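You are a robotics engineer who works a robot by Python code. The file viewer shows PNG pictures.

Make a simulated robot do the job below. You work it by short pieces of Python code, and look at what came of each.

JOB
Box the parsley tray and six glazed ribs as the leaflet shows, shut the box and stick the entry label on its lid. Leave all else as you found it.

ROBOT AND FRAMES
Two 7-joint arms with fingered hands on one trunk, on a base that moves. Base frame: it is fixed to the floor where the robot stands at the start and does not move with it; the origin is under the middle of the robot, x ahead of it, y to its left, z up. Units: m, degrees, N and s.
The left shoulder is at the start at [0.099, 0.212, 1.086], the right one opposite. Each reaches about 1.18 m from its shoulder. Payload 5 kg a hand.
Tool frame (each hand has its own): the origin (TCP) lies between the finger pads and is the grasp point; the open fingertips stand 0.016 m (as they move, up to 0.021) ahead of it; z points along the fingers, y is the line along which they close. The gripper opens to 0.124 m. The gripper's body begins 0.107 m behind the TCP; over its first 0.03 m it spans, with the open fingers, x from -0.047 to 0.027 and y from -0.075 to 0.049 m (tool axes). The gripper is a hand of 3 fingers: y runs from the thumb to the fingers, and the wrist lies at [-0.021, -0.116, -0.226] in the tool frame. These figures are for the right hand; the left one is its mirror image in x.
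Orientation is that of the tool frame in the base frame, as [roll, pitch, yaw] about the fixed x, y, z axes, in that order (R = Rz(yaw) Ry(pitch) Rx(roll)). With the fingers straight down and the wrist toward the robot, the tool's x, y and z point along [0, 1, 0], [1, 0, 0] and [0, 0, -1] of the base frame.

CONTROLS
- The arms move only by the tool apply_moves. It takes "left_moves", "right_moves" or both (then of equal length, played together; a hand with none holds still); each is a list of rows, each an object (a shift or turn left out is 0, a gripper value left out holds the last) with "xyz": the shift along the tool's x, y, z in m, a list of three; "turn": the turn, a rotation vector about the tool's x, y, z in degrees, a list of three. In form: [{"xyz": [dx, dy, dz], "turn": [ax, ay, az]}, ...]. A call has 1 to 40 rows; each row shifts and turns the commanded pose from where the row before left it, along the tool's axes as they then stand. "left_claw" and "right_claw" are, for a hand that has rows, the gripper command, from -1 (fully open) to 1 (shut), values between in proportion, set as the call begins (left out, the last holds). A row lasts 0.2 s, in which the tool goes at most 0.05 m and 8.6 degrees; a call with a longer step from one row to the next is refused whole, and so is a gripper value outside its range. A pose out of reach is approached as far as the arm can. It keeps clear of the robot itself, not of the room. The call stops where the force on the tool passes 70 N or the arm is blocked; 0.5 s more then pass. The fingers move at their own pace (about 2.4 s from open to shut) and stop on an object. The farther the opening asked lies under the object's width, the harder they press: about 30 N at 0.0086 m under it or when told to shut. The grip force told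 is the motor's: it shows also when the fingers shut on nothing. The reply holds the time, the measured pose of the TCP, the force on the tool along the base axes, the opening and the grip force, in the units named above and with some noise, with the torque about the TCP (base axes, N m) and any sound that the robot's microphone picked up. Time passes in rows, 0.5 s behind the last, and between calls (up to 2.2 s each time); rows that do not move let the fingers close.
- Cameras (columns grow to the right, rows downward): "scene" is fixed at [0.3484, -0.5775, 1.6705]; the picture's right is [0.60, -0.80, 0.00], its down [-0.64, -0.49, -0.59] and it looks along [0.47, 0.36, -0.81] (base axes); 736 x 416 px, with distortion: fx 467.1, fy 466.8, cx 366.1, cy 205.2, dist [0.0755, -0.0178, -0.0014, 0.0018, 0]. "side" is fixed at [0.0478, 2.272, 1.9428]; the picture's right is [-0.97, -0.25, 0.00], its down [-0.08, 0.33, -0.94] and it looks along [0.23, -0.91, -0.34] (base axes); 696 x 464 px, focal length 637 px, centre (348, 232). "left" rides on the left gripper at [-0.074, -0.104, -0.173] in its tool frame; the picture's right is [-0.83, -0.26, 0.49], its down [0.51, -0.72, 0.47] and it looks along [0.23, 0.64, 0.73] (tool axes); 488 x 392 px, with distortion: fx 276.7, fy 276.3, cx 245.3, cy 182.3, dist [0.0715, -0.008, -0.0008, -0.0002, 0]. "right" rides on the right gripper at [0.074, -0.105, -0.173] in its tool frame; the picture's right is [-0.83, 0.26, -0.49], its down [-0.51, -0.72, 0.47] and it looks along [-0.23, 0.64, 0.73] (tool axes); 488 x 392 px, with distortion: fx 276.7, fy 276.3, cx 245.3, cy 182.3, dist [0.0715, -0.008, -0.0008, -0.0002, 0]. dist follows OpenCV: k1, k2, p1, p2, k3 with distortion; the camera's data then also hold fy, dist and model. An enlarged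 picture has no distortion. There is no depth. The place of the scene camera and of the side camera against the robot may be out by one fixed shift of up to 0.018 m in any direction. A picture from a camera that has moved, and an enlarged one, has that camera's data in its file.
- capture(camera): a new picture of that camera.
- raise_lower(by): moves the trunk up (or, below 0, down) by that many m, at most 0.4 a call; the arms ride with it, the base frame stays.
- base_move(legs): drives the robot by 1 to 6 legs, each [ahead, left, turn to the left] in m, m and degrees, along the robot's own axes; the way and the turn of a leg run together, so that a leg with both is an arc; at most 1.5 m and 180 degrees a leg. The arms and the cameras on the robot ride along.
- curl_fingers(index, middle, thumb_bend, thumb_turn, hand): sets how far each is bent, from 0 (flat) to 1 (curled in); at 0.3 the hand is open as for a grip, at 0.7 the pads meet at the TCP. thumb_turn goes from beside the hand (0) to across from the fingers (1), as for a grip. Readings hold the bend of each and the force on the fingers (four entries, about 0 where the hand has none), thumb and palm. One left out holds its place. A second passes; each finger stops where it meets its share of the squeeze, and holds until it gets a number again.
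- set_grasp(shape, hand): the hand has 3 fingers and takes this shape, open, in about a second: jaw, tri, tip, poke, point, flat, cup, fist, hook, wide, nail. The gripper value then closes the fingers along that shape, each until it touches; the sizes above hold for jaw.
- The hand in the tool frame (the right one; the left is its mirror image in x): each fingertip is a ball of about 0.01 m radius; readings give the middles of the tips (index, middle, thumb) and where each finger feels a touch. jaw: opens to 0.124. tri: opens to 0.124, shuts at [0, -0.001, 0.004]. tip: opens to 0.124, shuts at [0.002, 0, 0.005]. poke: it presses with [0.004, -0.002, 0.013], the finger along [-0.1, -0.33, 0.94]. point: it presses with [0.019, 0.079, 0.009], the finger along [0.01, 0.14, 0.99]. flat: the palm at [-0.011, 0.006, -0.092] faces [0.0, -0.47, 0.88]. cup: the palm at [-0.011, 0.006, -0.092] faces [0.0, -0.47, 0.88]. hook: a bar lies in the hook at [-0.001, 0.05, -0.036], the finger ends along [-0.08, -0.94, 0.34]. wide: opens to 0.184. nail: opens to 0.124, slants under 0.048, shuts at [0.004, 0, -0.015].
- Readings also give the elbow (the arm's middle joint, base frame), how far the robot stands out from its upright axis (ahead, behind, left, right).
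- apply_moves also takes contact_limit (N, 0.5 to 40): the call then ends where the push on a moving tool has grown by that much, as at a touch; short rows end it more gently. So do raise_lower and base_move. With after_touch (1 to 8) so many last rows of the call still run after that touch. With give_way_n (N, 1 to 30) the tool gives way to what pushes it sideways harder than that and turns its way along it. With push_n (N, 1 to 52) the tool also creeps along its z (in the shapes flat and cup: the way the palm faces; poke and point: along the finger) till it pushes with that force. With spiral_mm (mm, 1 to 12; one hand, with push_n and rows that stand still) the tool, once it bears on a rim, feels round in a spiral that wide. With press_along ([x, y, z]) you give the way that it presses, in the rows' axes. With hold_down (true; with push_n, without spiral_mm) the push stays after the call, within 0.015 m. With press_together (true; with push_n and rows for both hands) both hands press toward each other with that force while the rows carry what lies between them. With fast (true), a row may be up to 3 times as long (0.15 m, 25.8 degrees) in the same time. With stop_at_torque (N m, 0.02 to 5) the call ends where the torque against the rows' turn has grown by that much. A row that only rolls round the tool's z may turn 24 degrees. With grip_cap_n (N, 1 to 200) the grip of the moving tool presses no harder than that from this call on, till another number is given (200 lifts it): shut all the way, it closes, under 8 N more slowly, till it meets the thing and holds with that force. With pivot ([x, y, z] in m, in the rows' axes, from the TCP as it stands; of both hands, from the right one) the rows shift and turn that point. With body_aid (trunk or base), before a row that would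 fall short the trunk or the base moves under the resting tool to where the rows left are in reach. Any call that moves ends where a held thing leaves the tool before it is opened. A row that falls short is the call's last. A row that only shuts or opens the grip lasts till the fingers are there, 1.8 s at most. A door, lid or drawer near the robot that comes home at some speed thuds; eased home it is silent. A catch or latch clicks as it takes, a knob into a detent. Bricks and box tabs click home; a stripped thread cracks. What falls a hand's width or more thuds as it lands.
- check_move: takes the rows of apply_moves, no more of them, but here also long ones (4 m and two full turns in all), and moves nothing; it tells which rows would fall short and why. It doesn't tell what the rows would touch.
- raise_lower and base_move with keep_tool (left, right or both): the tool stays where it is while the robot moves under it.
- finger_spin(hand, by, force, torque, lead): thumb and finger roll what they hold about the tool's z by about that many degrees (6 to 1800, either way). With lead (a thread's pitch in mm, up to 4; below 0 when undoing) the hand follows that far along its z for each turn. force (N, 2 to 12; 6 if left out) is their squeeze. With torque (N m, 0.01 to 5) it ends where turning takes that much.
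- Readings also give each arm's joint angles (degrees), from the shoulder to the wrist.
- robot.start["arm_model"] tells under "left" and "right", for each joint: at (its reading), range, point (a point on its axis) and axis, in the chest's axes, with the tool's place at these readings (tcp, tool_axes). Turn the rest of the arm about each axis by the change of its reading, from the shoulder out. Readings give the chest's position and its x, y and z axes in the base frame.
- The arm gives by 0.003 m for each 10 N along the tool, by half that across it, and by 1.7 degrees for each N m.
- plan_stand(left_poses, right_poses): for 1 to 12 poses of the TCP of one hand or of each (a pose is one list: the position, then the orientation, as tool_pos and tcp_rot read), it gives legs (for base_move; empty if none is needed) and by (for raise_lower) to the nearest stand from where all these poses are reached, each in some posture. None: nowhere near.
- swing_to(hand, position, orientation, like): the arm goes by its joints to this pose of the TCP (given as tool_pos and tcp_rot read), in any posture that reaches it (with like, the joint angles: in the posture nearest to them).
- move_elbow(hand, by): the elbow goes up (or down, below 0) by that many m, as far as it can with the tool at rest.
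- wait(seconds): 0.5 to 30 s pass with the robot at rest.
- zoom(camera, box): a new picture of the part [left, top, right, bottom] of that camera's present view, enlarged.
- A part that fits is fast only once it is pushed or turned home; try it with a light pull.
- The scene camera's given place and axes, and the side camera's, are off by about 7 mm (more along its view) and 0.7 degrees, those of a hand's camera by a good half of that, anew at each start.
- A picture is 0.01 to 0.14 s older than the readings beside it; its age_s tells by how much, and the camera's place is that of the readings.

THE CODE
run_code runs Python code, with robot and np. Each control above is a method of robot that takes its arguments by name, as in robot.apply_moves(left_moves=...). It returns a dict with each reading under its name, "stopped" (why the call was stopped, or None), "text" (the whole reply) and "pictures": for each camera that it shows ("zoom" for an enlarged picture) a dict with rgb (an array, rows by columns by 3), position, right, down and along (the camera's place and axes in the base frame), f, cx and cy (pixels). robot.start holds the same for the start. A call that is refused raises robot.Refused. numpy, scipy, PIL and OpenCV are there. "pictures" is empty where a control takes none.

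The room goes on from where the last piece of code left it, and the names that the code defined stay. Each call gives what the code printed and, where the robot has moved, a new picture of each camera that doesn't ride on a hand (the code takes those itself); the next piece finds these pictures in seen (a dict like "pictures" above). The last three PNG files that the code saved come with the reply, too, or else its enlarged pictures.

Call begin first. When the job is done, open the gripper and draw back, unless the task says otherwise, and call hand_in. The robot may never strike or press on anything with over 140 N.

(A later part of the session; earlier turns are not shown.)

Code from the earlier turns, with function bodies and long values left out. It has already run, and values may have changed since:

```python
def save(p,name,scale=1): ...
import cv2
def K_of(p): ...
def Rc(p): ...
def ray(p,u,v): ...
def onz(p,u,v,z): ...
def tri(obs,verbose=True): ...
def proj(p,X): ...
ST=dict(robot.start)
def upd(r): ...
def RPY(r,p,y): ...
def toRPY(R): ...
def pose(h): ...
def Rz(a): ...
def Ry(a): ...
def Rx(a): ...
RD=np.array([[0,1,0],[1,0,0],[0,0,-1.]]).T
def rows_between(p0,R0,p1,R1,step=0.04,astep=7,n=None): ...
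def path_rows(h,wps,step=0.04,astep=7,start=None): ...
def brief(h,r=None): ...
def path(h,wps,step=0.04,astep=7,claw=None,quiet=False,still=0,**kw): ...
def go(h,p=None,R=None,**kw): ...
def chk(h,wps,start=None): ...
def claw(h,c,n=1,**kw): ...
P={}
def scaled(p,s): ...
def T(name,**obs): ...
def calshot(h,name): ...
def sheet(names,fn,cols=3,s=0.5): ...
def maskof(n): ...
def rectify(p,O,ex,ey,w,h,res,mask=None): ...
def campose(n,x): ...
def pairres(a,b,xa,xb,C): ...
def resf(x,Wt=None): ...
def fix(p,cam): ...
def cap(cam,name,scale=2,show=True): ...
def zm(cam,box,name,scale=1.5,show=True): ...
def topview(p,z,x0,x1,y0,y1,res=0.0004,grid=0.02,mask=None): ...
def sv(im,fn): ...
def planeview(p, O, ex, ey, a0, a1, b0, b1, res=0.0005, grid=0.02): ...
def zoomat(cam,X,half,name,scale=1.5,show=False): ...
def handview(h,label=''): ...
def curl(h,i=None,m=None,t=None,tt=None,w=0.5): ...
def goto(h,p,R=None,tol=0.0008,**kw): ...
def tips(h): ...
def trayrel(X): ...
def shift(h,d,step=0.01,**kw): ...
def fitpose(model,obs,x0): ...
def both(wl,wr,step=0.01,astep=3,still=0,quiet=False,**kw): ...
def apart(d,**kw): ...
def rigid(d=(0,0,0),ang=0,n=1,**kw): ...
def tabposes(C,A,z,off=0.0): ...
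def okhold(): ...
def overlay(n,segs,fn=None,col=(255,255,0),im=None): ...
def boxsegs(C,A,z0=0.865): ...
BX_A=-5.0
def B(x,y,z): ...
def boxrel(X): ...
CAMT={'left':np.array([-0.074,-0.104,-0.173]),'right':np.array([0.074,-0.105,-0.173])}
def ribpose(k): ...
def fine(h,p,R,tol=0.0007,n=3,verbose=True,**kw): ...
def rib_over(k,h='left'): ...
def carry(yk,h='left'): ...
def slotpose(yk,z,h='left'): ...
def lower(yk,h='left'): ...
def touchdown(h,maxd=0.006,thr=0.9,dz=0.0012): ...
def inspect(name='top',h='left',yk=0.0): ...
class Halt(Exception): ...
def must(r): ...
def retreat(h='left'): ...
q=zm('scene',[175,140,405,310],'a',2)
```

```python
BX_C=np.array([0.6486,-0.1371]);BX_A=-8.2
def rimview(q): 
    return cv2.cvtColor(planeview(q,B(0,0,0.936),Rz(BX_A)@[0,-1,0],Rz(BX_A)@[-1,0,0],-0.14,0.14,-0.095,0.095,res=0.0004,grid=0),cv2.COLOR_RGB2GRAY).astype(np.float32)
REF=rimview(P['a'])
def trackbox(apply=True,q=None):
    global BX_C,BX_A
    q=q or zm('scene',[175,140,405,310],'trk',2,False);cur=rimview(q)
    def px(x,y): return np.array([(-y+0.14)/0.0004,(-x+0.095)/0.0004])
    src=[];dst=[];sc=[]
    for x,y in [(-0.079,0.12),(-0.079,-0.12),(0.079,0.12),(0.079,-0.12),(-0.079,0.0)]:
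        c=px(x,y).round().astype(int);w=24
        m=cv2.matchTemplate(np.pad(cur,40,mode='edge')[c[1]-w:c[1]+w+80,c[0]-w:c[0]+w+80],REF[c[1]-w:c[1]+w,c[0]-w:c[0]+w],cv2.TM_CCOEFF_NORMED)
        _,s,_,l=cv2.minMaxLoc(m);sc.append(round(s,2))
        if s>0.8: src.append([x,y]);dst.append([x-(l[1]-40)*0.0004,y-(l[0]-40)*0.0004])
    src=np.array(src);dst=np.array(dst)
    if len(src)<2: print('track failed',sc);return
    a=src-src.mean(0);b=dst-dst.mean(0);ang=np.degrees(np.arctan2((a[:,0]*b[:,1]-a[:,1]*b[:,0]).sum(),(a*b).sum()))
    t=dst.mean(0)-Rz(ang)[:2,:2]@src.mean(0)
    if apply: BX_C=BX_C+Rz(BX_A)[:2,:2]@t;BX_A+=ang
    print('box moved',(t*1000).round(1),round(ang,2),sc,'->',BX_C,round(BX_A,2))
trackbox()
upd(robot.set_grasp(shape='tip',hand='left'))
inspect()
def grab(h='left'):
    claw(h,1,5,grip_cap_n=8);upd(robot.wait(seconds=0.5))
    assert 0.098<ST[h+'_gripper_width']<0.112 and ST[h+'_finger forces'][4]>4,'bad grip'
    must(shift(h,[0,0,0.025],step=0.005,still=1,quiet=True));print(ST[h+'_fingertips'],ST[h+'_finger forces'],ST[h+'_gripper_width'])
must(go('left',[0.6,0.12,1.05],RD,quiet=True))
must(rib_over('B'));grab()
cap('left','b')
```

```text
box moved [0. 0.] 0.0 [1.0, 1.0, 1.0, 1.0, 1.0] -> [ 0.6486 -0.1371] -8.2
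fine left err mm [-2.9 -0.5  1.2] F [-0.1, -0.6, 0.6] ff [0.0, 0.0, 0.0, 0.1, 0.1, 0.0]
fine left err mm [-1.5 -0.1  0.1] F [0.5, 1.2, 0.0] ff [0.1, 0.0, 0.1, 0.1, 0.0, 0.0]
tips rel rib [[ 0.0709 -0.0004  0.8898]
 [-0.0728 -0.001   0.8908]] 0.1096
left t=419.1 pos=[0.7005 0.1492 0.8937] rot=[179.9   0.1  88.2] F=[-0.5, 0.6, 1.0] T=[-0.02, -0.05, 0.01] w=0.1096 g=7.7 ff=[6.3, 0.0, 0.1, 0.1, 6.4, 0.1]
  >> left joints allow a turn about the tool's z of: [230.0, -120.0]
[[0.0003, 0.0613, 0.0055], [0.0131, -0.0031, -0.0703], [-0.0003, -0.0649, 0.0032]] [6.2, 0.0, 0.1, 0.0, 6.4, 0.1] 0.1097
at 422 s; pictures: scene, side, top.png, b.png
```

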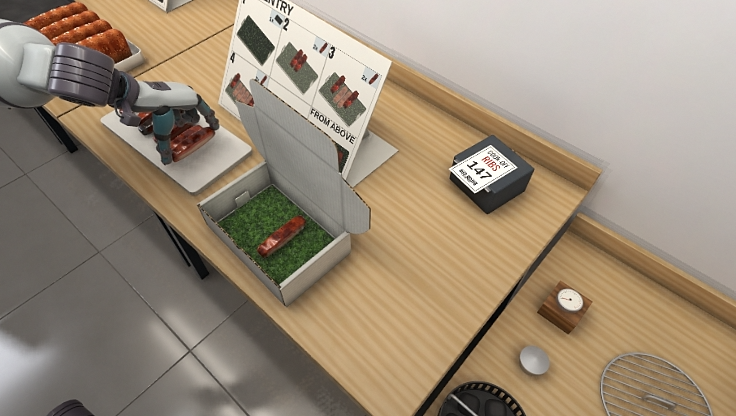

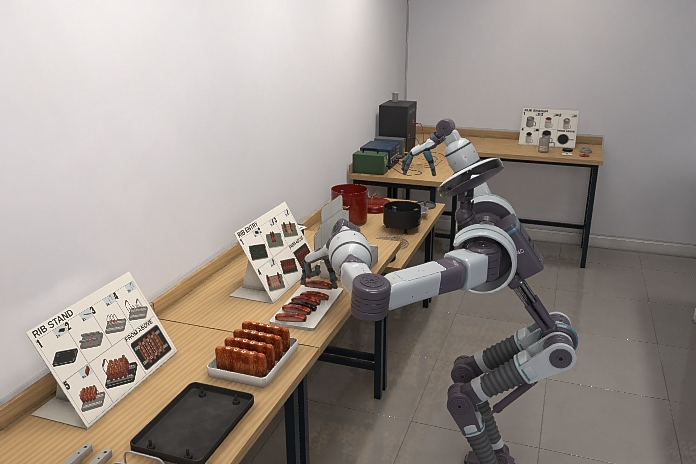

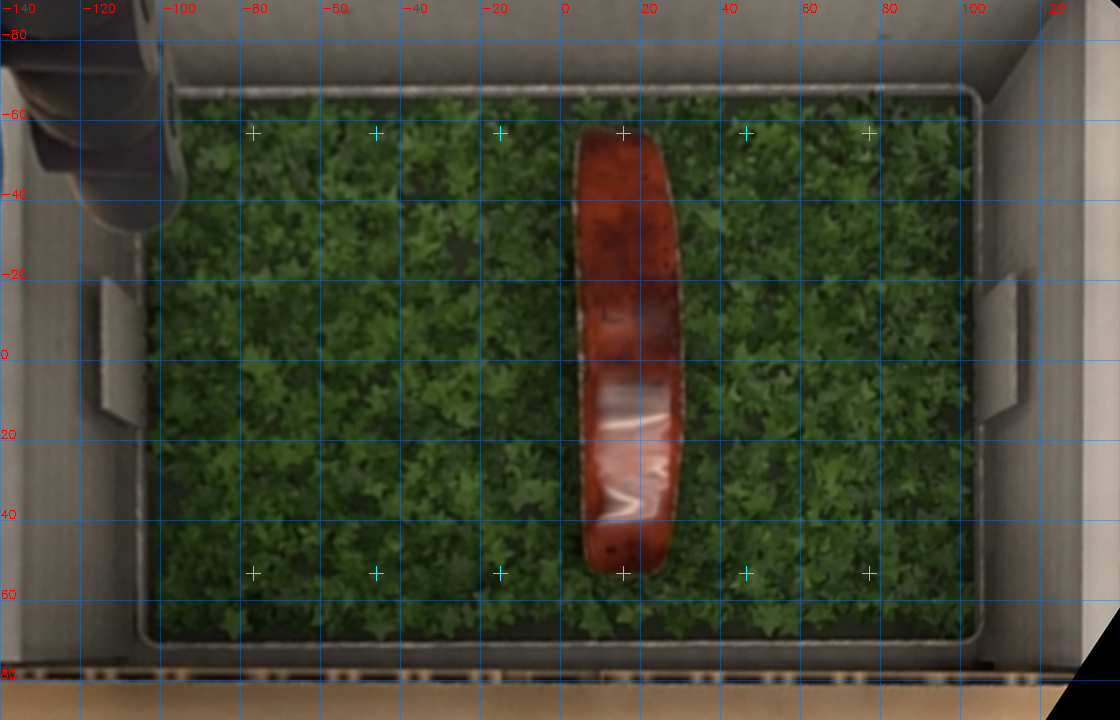

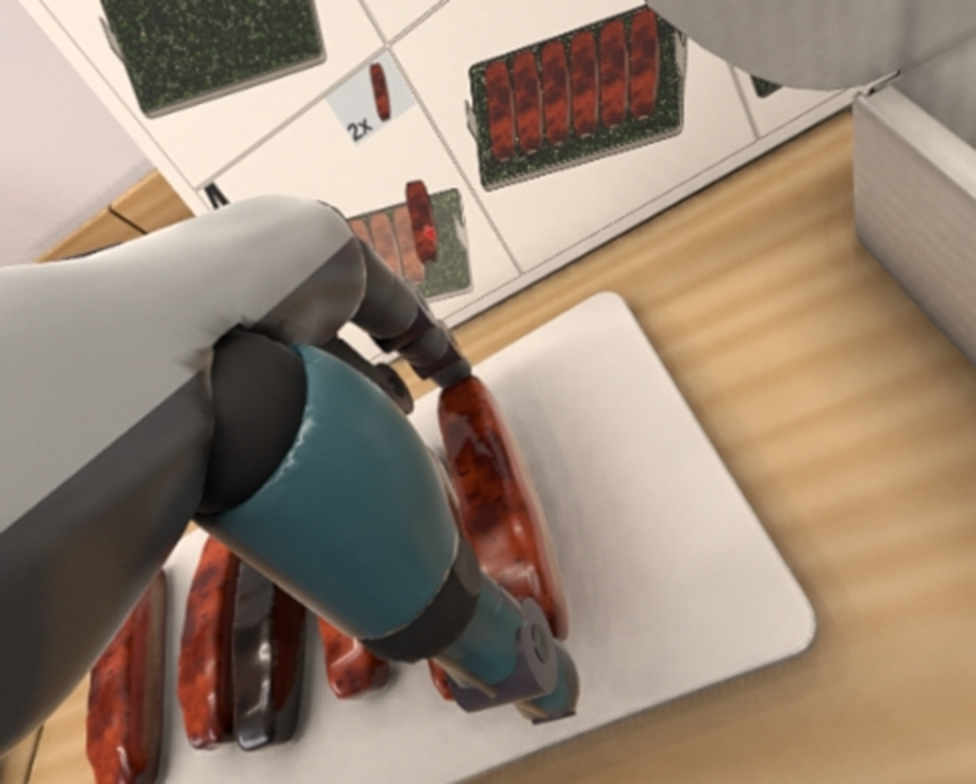

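```python
def carry(yk,h='left'):
    p,R=pose(h);ps,Rs=slotpose(yk,0.985)
    must(path(h,[([p[0]-0.01,p[1],0.99],R),([0.63,max(0.10,p[1]-0.06),0.995],Rs),(ps+Rz(BX_A)@[-0.025,0,0.005],Rs),(ps+Rz(BX_A)@[-0.003,0,0],Rs)],step=0.025,quiet=True))
    ps,Rs=slotpose(yk,0.955);must(fine(h,ps,Rs,step=0.01));print(boxrel(tips(h)[[0,2]]),ST[h+'_fingertips'])
def lower(yk,h='left'):
    must(go(h,*slotpose(yk,0.900),step=0.006,contact_limit=3.5,quiet=True))
    must(fine(h,*slotpose(yk,0.897),contact_limit=3.5,n=2,tol=0.001))
    touchdown(h,maxd=0.010,thr=0.9,dz=0.0012)
    print(boxrel(tips(h)[[0,2]]))
def release(h='left'):
    claw(h,-0.81,4);print(ST[h+'_fingertips'],boxrel(tips(h)[[0,2]]))
carry(0.0154);lower(0.0154);release()
cap('left','b');zoomat('scene',B(0,0,0.91),0.11,'a',1.5,True)
```

```text
fine left err mm [ 0.8 -0.2  1.6] F [0.7, -0.2, -0.6] ff [6.2, 0.0, 0.1, 0.0, 6.4, 0.0]
[[ 0.0638  0.0146  0.9555]
 [-0.0621  0.0125  0.9573]] [[0.0001, 0.0614, 0.0065], [0.0131, -0.0031, -0.0703], [-0.0016, -0.0645, 0.0045]]
fine left err mm [0.5 2.5 0.9] F [0.0, -0.3, -0.7] ff [6.4, 0.0, 0.1, 0.1, 6.7, 0.1]
  z 0.9019 F [-1.1, -0.2, -1.2]
  z 0.901 F [-0.3, 0.6, -0.6]
  z 0.8994 F [-0.3, -0.7, 0.2]
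  z 0.8998 F [0.0, -0.2, 3.2]
[[ 0.0626  0.0165  0.8946]
 [-0.0641  0.0164  0.896 ]]
left t=440.8 pos=[ 0.6518 -0.1225  0.8971] rot=[179.8  -0.1  82.1] F=[-0.4, 0.3, 0.9] T=[0.06, 0.02, -0.04] w=0.1112 g=0.2 ff=[0.6, 0.0, 0.0, 0.0, 0.7, 0.1]
  >> left joints allow a turn about the tool's z of: [240.0, -120.0]
[[0.0001, 0.0633, 0.0044], [0.0131, -0.0031, -0.0703], [0.0, -0.0658, 0.0042]] [[ 0.0644  0.0153  0.8929]
 [-0.0647  0.0146  0.8927]]
at 442 s; pictures: scene, side, b.png, a.png
```

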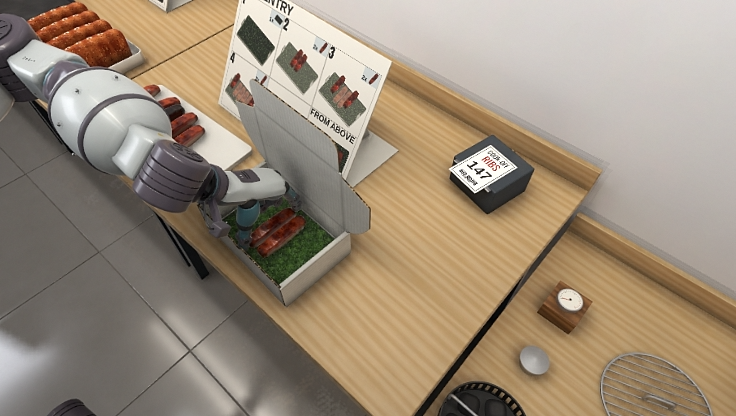

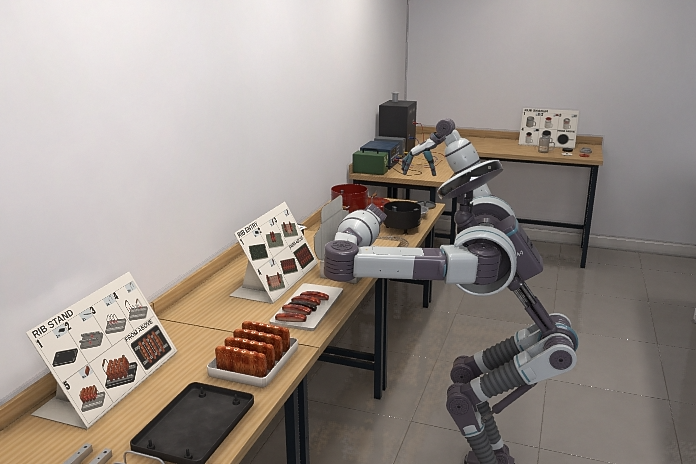

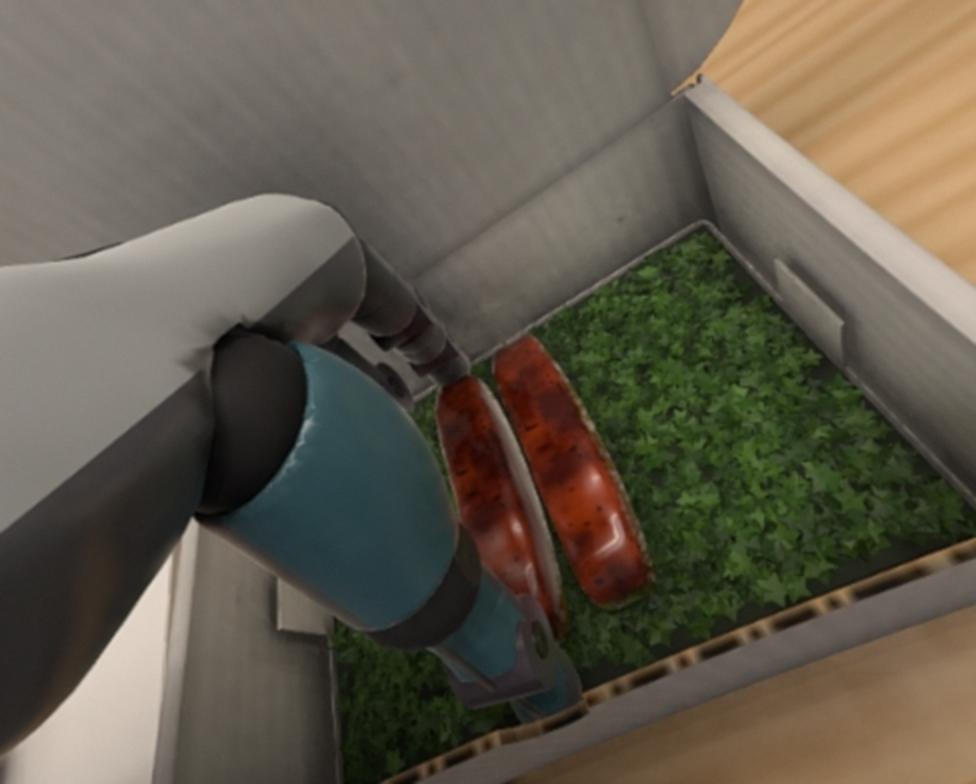

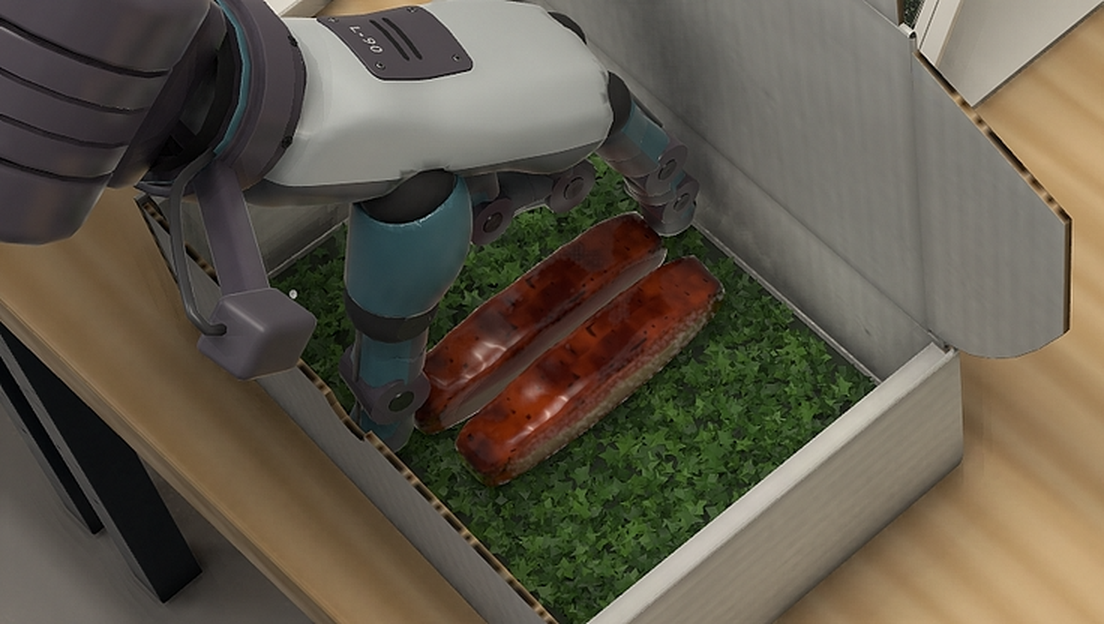

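```python
def free(h='left'):
    upd(robot.wait(seconds=0.8));print(ST[h+'_fingertips'],ST[h+'_finger forces'],ST[h+'_bend'])
    ff=ST[h+'_finger forces']
    if min(ff[0]+0,ff[4])>0.25:
        curl(h,t=0.325)
    ff=ST[h+'_finger forces']
    assert min(ff[0],ff[4])<0.45,'still pinching'
free();retreat();inspect();trackbox()
```

```text
[[0.0001, 0.0633, 0.0044], [0.0131, -0.0031, -0.0703], [0.0009, -0.0644, 0.0042]] [3.3, 0.0, 0.0, 0.0, 2.8, 0.0] [0.34, 1.0, 0.36, 0.98]
{'thumb_bend': 0.325} bend [0.34, 1.0, 0.35, 0.99] tips [[-0.001, 0.0651, 0.0039], [0.0131, -0.0031, -0.0703], [0.0022, -0.0642, 0.0043]] ff [1.2, 0.0, 0.0, 0.1, 1.2, 0.1] F [0.2, 0.0, -0.3] None
Traceback (most recent call last):
  File "code62", line 9, in <module>
    free();retreat();inspect();trackbox()
    ~~~~^^
  File "code62", line 8, in free
    assert min(ff[0],ff[4])<0.45,'still pinching'
           ^^^^^^^^^^^^^^^^^^^^^
AssertionError: still pinching
at 446 s; pictures: scene, side
```

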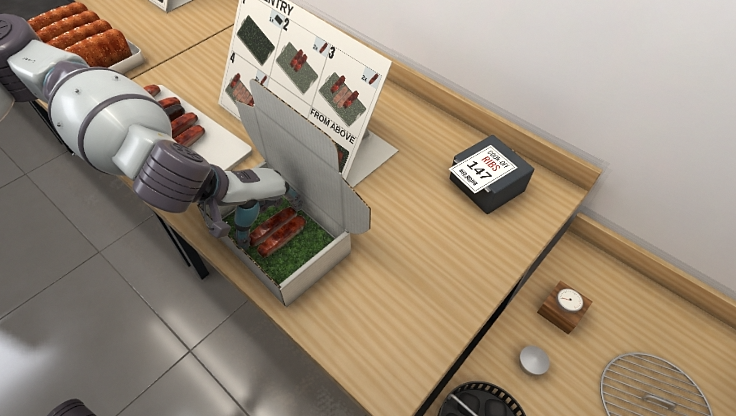

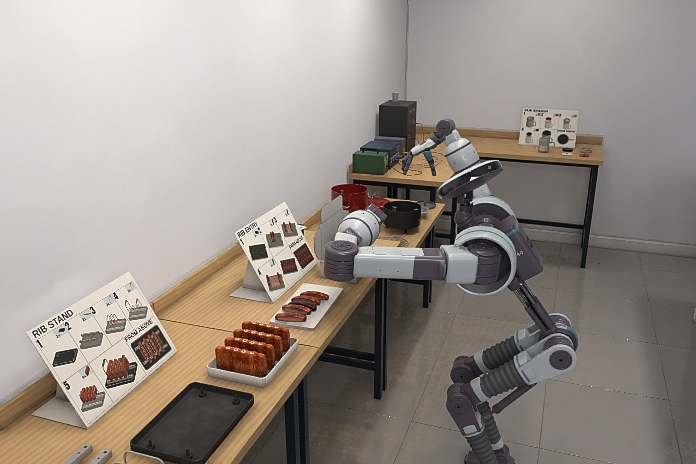

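```python
curl('left',t=0.31);print(boxrel(tips('left')[[0,2]]))
if min(ST['left_finger forces'][0],ST['left_finger forces'][4])>0.25:
    curl('left',i=0.325);print(boxrel(tips('left')[[0,2]]))
cap('left','b');zoomat('scene',B(0,0,0.91),0.11,'a',1.5,True)
```

```text
{'thumb_bend': 0.31} bend [0.34, 1.0, 0.35, 0.99] tips [[-0.001, 0.0651, 0.0039], [0.0131, -0.0031, -0.0703], [0.0038, -0.0674, 0.0033]] ff [0.2, 0.0, 0.1, 0.0, 0.0, 0.0] F [0.6, 0.5, 0.3] None
[[ 0.0664  0.0143  0.8931]
 [-0.0661  0.0186  0.8935]]
at 451 s; pictures: scene, side, b.png, a.png
```

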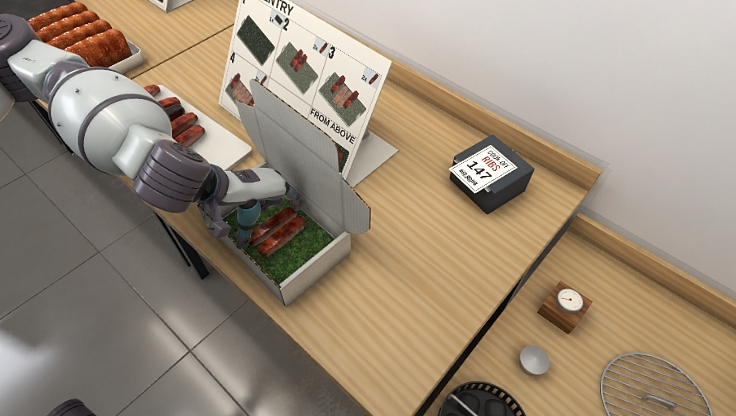

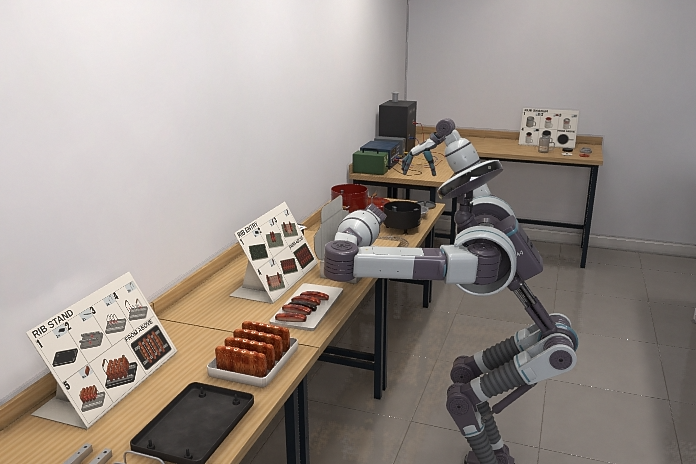

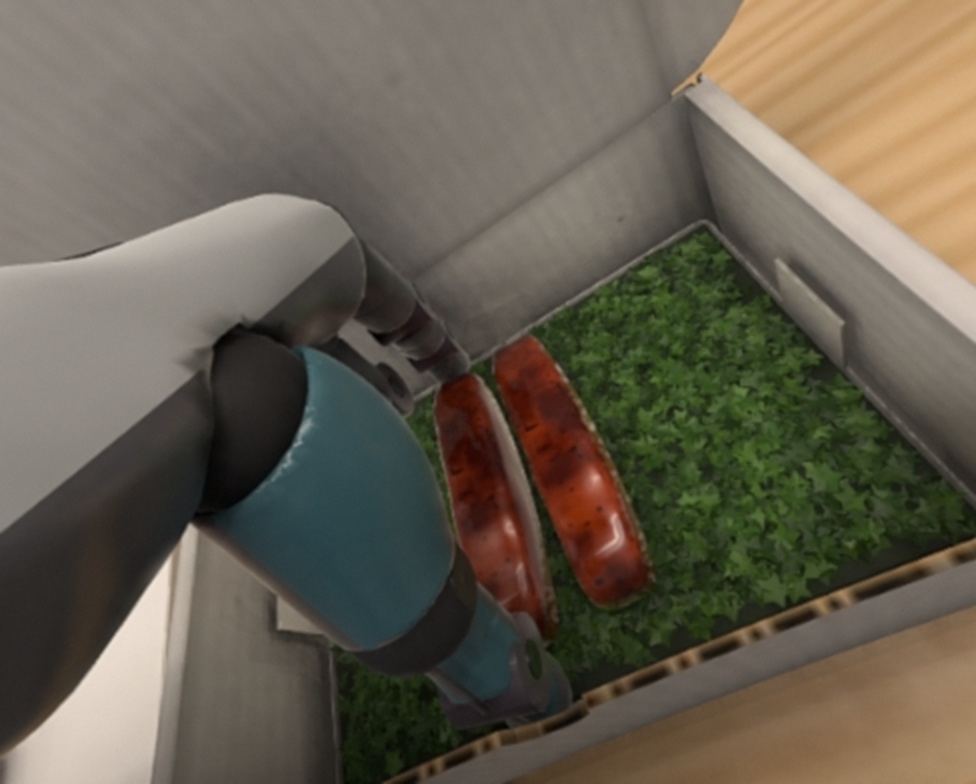

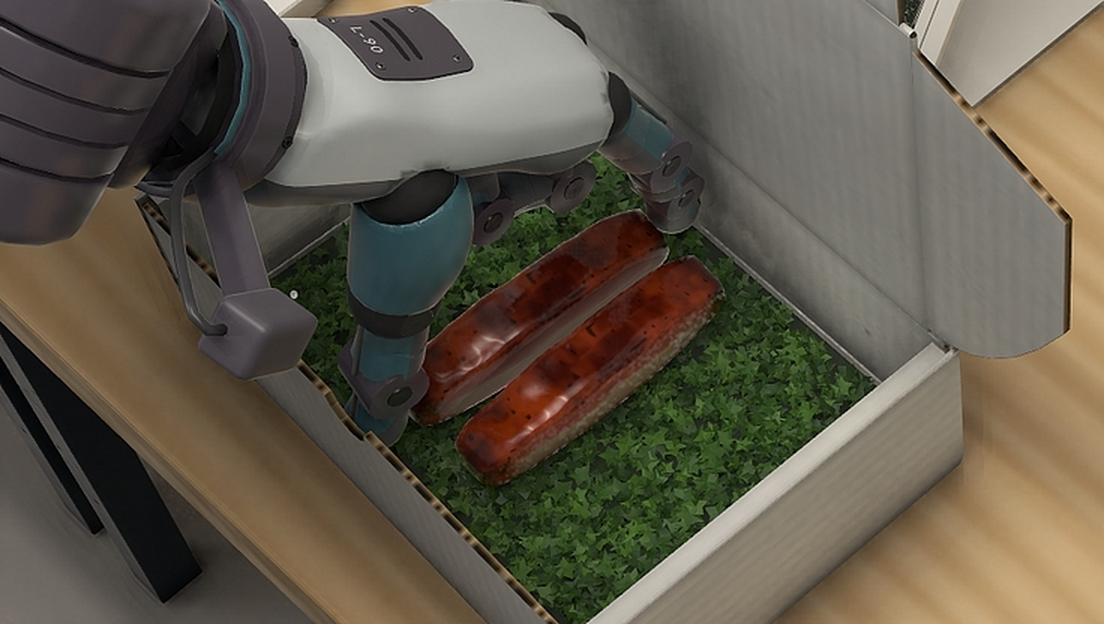

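```python
retreat();inspect();trackbox()
```

```text
box moved [-2.5  0.1] 0.12 [0.95, 0.97, 0.94, 0.94, 0.94] -> [ 0.6462 -0.1366] -8.08
at 462 s; pictures: scene, side, top.png
```

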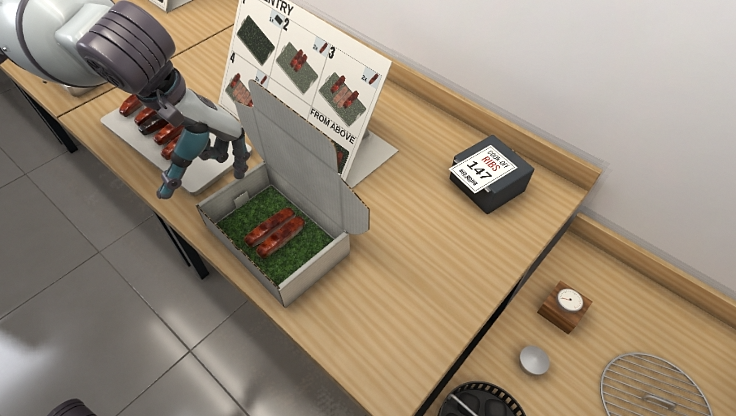

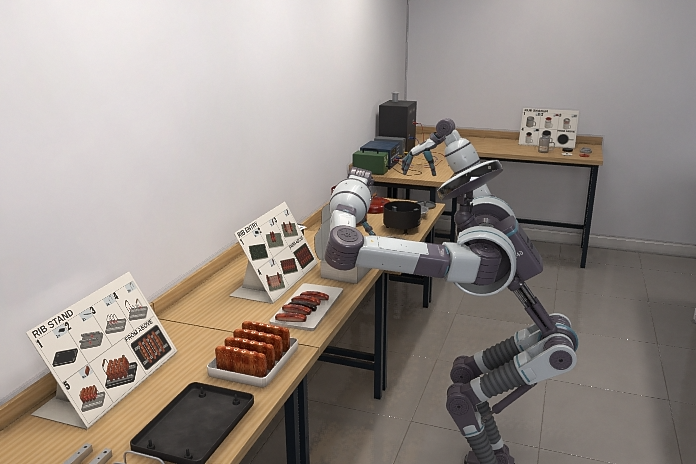

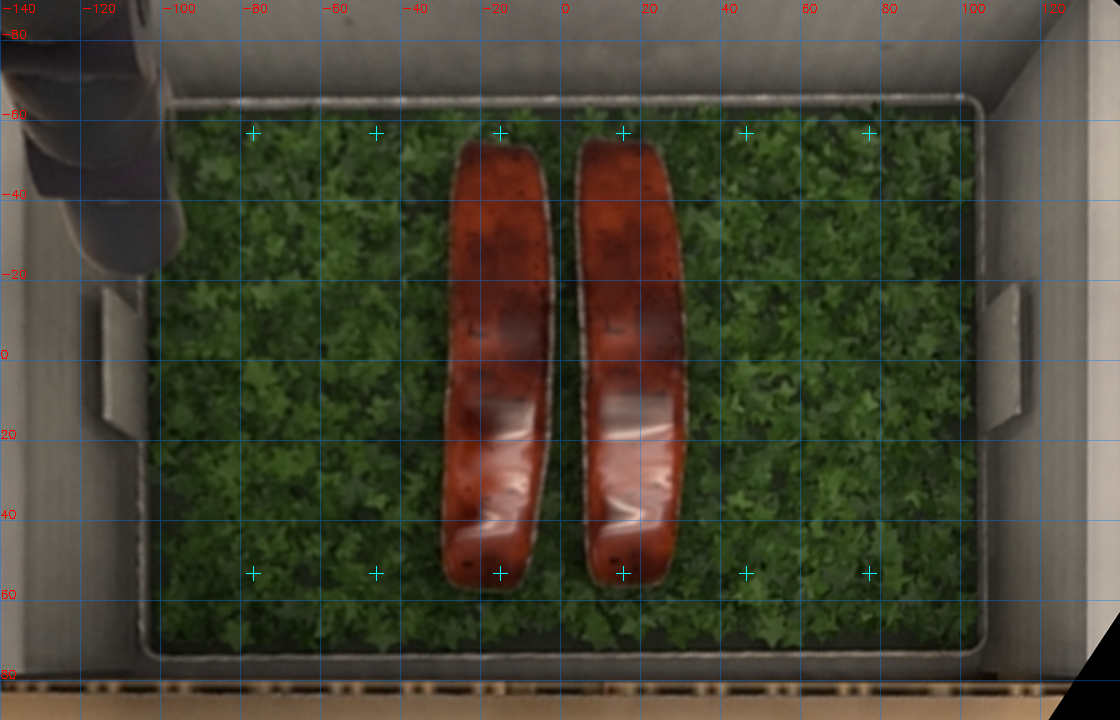

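```python
def release(h='left'):
    w=ST[h+'_gripper_width'];c=max(-1,1-(w+0.010)/0.062);print('w',w,'claw',c)
    claw(h,c,4);upd(robot.wait(seconds=0.8));print(ST[h+'_fingertips'],boxrel(tips(h)[[0,2]]),ST[h+'_finger forces'])
def fetch(k):
    upd(robot.set_grasp(shape='tip',hand='left'))
    must(go('left',[0.6,0.14,1.05],RD,quiet=True))
    must(rib_over(k));grab()
fetch('C');carry(-0.0462);lower(-0.0462);release()
cap('left','b');zoomat('scene',B(0,0,0.91),0.11,'a',1.5,True)
```

```text
fine left err mm [-0.1  0.5  0. ] F [0.6, -0.1, -0.2] ff [0.0, 0.1, 0.0, 0.1, 0.0, 0.0]
fine left err mm [-1.1 -0.5 -0.1] F [-0.2, -1.1, 0.5] ff [0.0, 0.0, 0.0, 0.0, 0.1, 0.1]
tips rel rib [[ 0.0713 -0.0006  0.8905]
 [-0.0736 -0.0003  0.8909]] 0.1189
left t=474.0 pos=[0.703  0.1939 0.893 ] rot=[179.9   0.   90.7] F=[-1.1, -0.3, 0.6] T=[0.03, 0.0, 0.03] w=0.1076 g=7.6 ff=[6.6, 0.0, 0.0, 0.0, 6.7, 0.0]
  >> left joints allow a turn about the tool's z of: [230.0, -110.0]
[[-0.0003, 0.0621, 0.0058], [0.0137, -0.0019, -0.0705], [0.0008, -0.0631, 0.0034]] [6.2, 0.0, 0.1, 0.0, 6.2, 0.1] 0.11
fine left err mm [-1.7  1.7  1.5] F [-0.4, -0.5, -1.3] ff [6.2, 0.0, 0.1, 0.1, 6.4, 0.0]
[[ 0.0609 -0.0452  0.9556]
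 [-0.0642 -0.0451  0.9573]] [[-0.0003, 0.0621, 0.0058], [0.0137, -0.0019, -0.0705], [0.0005, -0.063, 0.0043]]
fine left err mm [-0.3  2.8  1.5] F [0.1, -0.9, -0.6] ff [6.0, 0.1, 0.0, 0.0, 6.1, 0.1]
  z 0.9007 F [0.1, 0.3, -1.1]
  z 0.9004 F [0.3, 0.4, 1.4]
[[ 0.0624 -0.0454  0.8947]
 [-0.0621 -0.0448  0.8961]]
w 0.1102 claw -0.9387096774193548
left t=496.9 pos=[ 0.6408 -0.1824  0.8988] rot=[179.9   0.   82.2] F=[1.4, -0.3, 0.8] T=[0.0, -0.02, 0.0] w=0.1135 g=0.1 ff=[0.2, 0.0, 0.0, 0.0, 0.6, 0.0]
  >> left joints allow a turn about the tool's z of: [240.0, -120.0]
[[0.0001, 0.0667, 0.0043], [0.0126, -0.0037, -0.0596], [-0.0002, -0.0698, 0.0021]] [[ 0.0678 -0.0455  0.8947]
 [-0.0687 -0.0465  0.8967]] [1.7, 0.1, 0.0, 0.0, 1.4, 0.0]
at 499 s; pictures: scene, side, b.png, a.png
```

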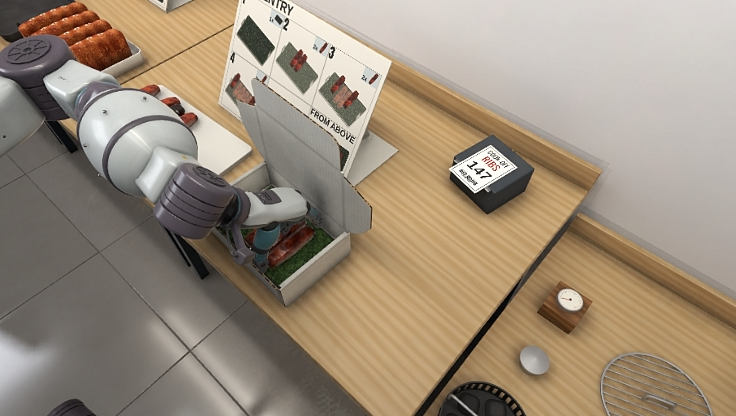

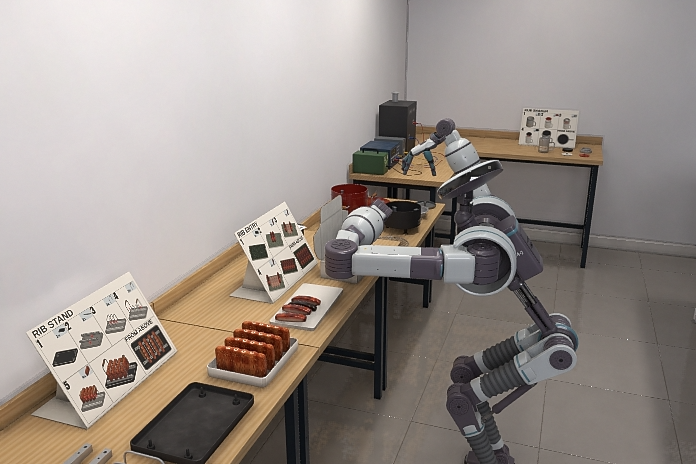

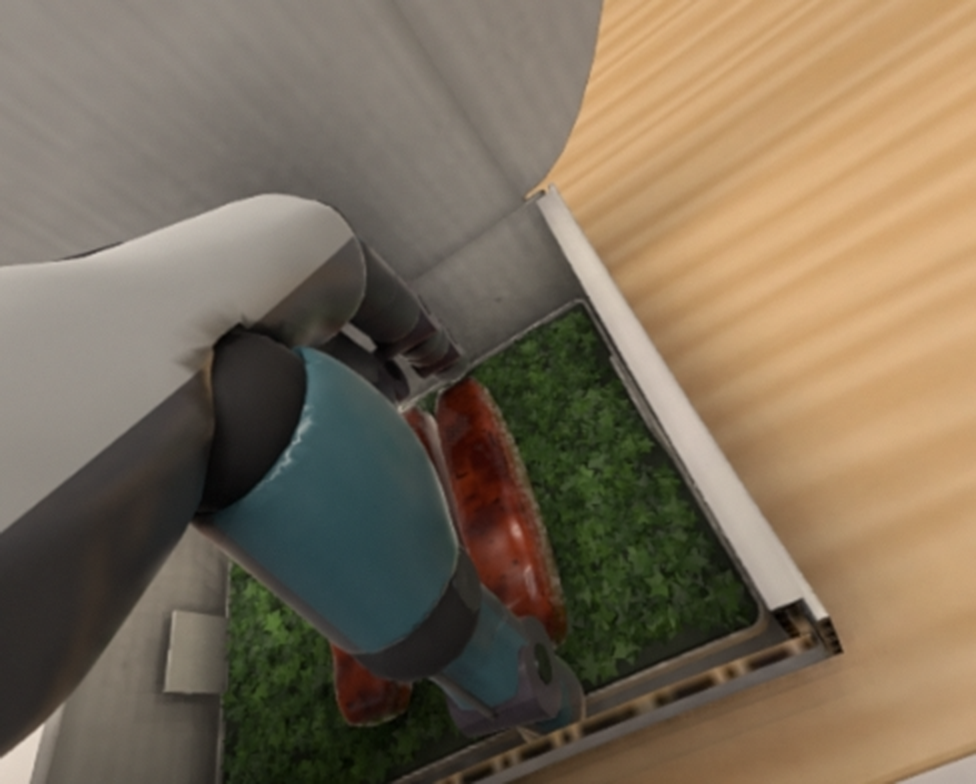

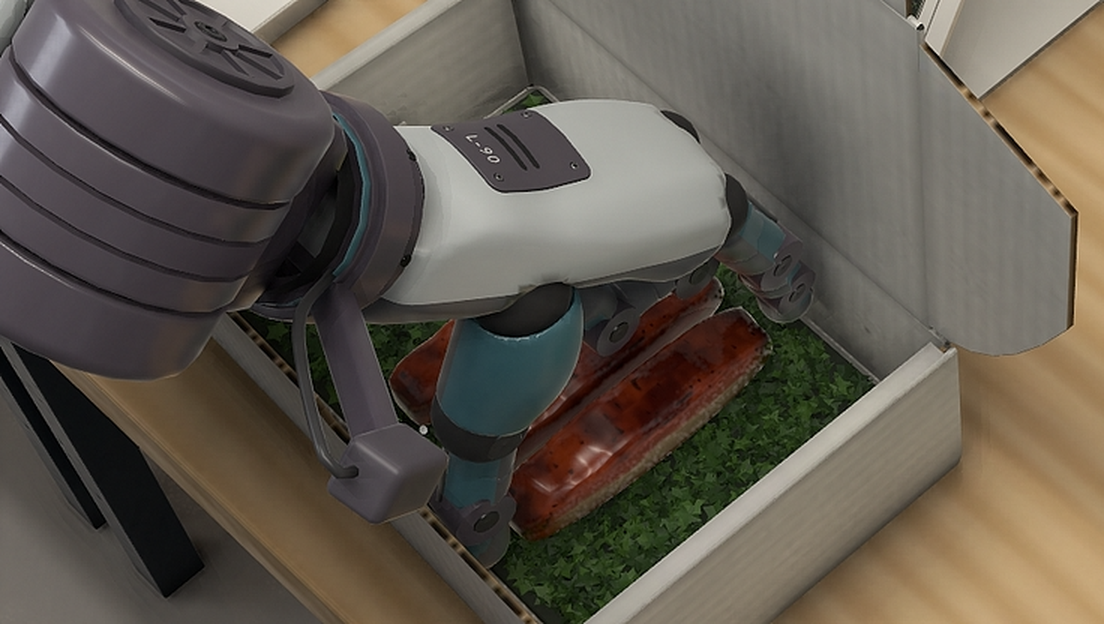

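```python
print(ST['left_bend'])
curl('left',i=0.33,t=0.33)
ff=ST['left_finger forces']
if max(ff[0],ff[4])<0.9: retreat();trackbox();inspect()
```

```text
[0.32, 0.95, 0.35, 0.98]
{'index': 0.33, 'thumb_bend': 0.33} bend [0.34, 0.95, 0.34, 0.98] tips [[-0.0076, 0.0626, 0.006], [0.0126, -0.0037, -0.0596], [0.0004, -0.068, 0.0035]] ff [0.4, 0.0, 0.0, 0.1, 0.0, 0.0] F [0.7, 0.9, -0.2] None
track failed [0.44, 0.89, 0.52, 0.75, 0.44]
at 512 s; pictures: scene, side, top.png
```

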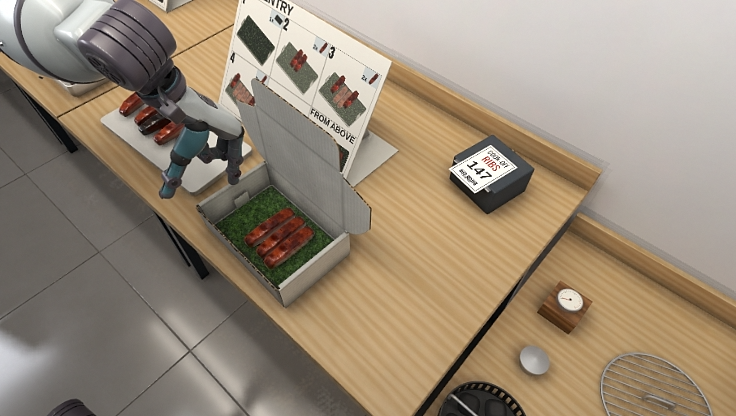

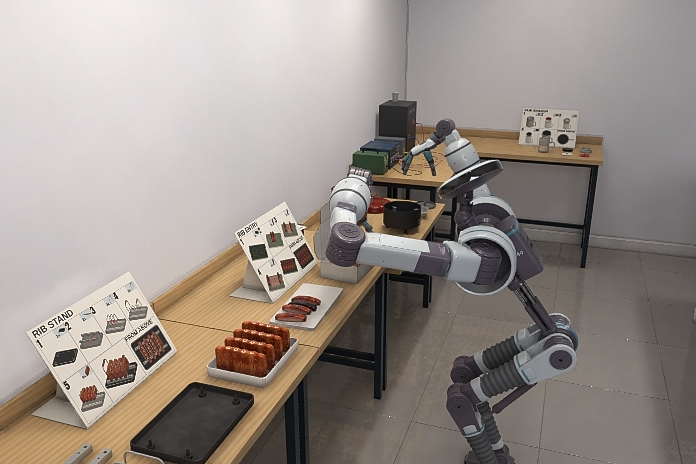

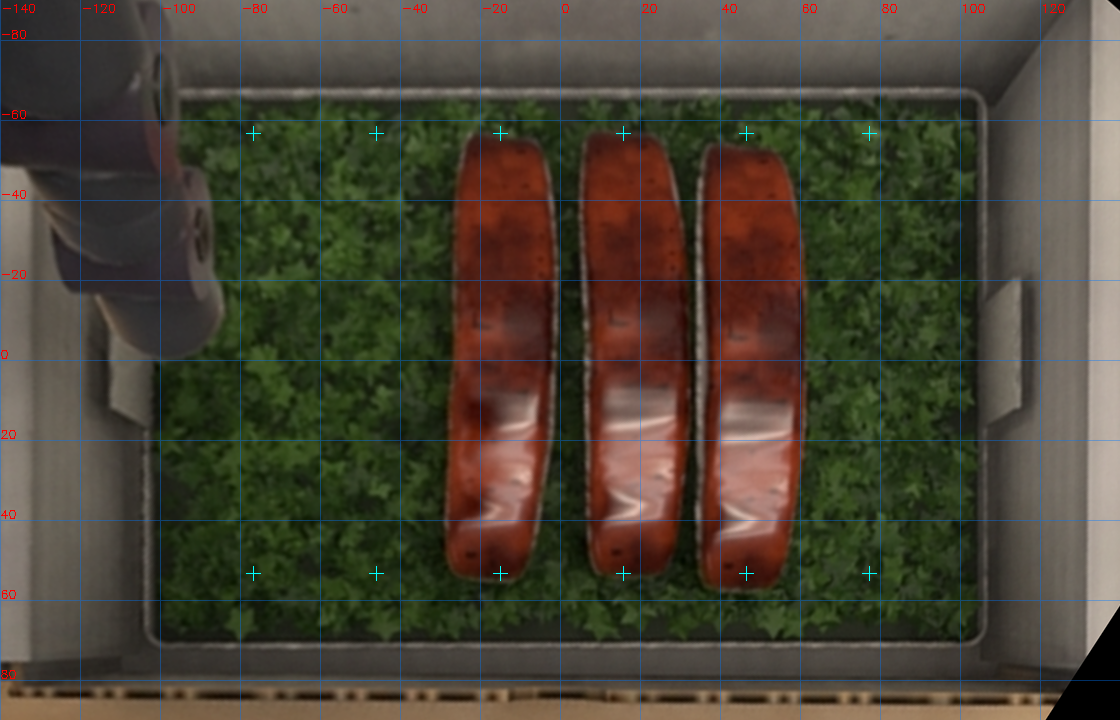

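```python
zoomat('left',B(-0.075,-0.115,0.93),0.03,'a',1.5,True)
fetch('D')
trackbox(apply=False)
zoomat('scene',B(-0.075,-0.115,0.91),0.06,'b',1.5,True)
sv(planeview(P['trk'],B(0,0,0.936),Rz(BX_A)@[0,-1,0],Rz(BX_A)@[-1,0,0],-0.14,0.14,-0.095,0.095,res=0.00025,grid=0.01),'c.png')
```

```text
fine left err mm [-0.5 -0.9 -0.4] F [-0.1, -0.1, 0.0] ff [0.0, 0.1, 0.1, 0.0, 0.1, 0.1]
fine left err mm [-0.2 -0.8  1.4] F [0.7, -0.6, -0.1] ff [0.1, 0.1, 0.0, 0.0, 0.0, 0.0]
tips rel rib [[ 0.0716 -0.0015  0.8918]
 [-0.0722 -0.0009  0.8928]] 0.112
left t=525.0 pos=[0.7219 0.2382 0.8956] rot=[179.8  -0.3  88.5] F=[-0.1, -0.3, 1.5] T=[0.01, -0.04, -0.01] w=0.1073 g=8.3 ff=[6.9, 0.0, 0.0, 0.0, 6.9, 0.1]
  >> left joints allow a turn about the tool's z of: [220.0, -130.0]
[[0.0003, 0.0608, 0.0048], [0.0128, -0.0025, -0.0709], [-0.0001, -0.0639, 0.0043]] [6.8, 0.0, 0.0, 0.0, 6.9, 0.0] 0.1064
box moved [ 0.2 -0.8] -0.29 [0.76, 0.9, 0.89, 0.73, 0.58] -> [ 0.6462 -0.1366] -8.08
at 528 s; pictures: scene, side, a.png, b.png, c.png
```

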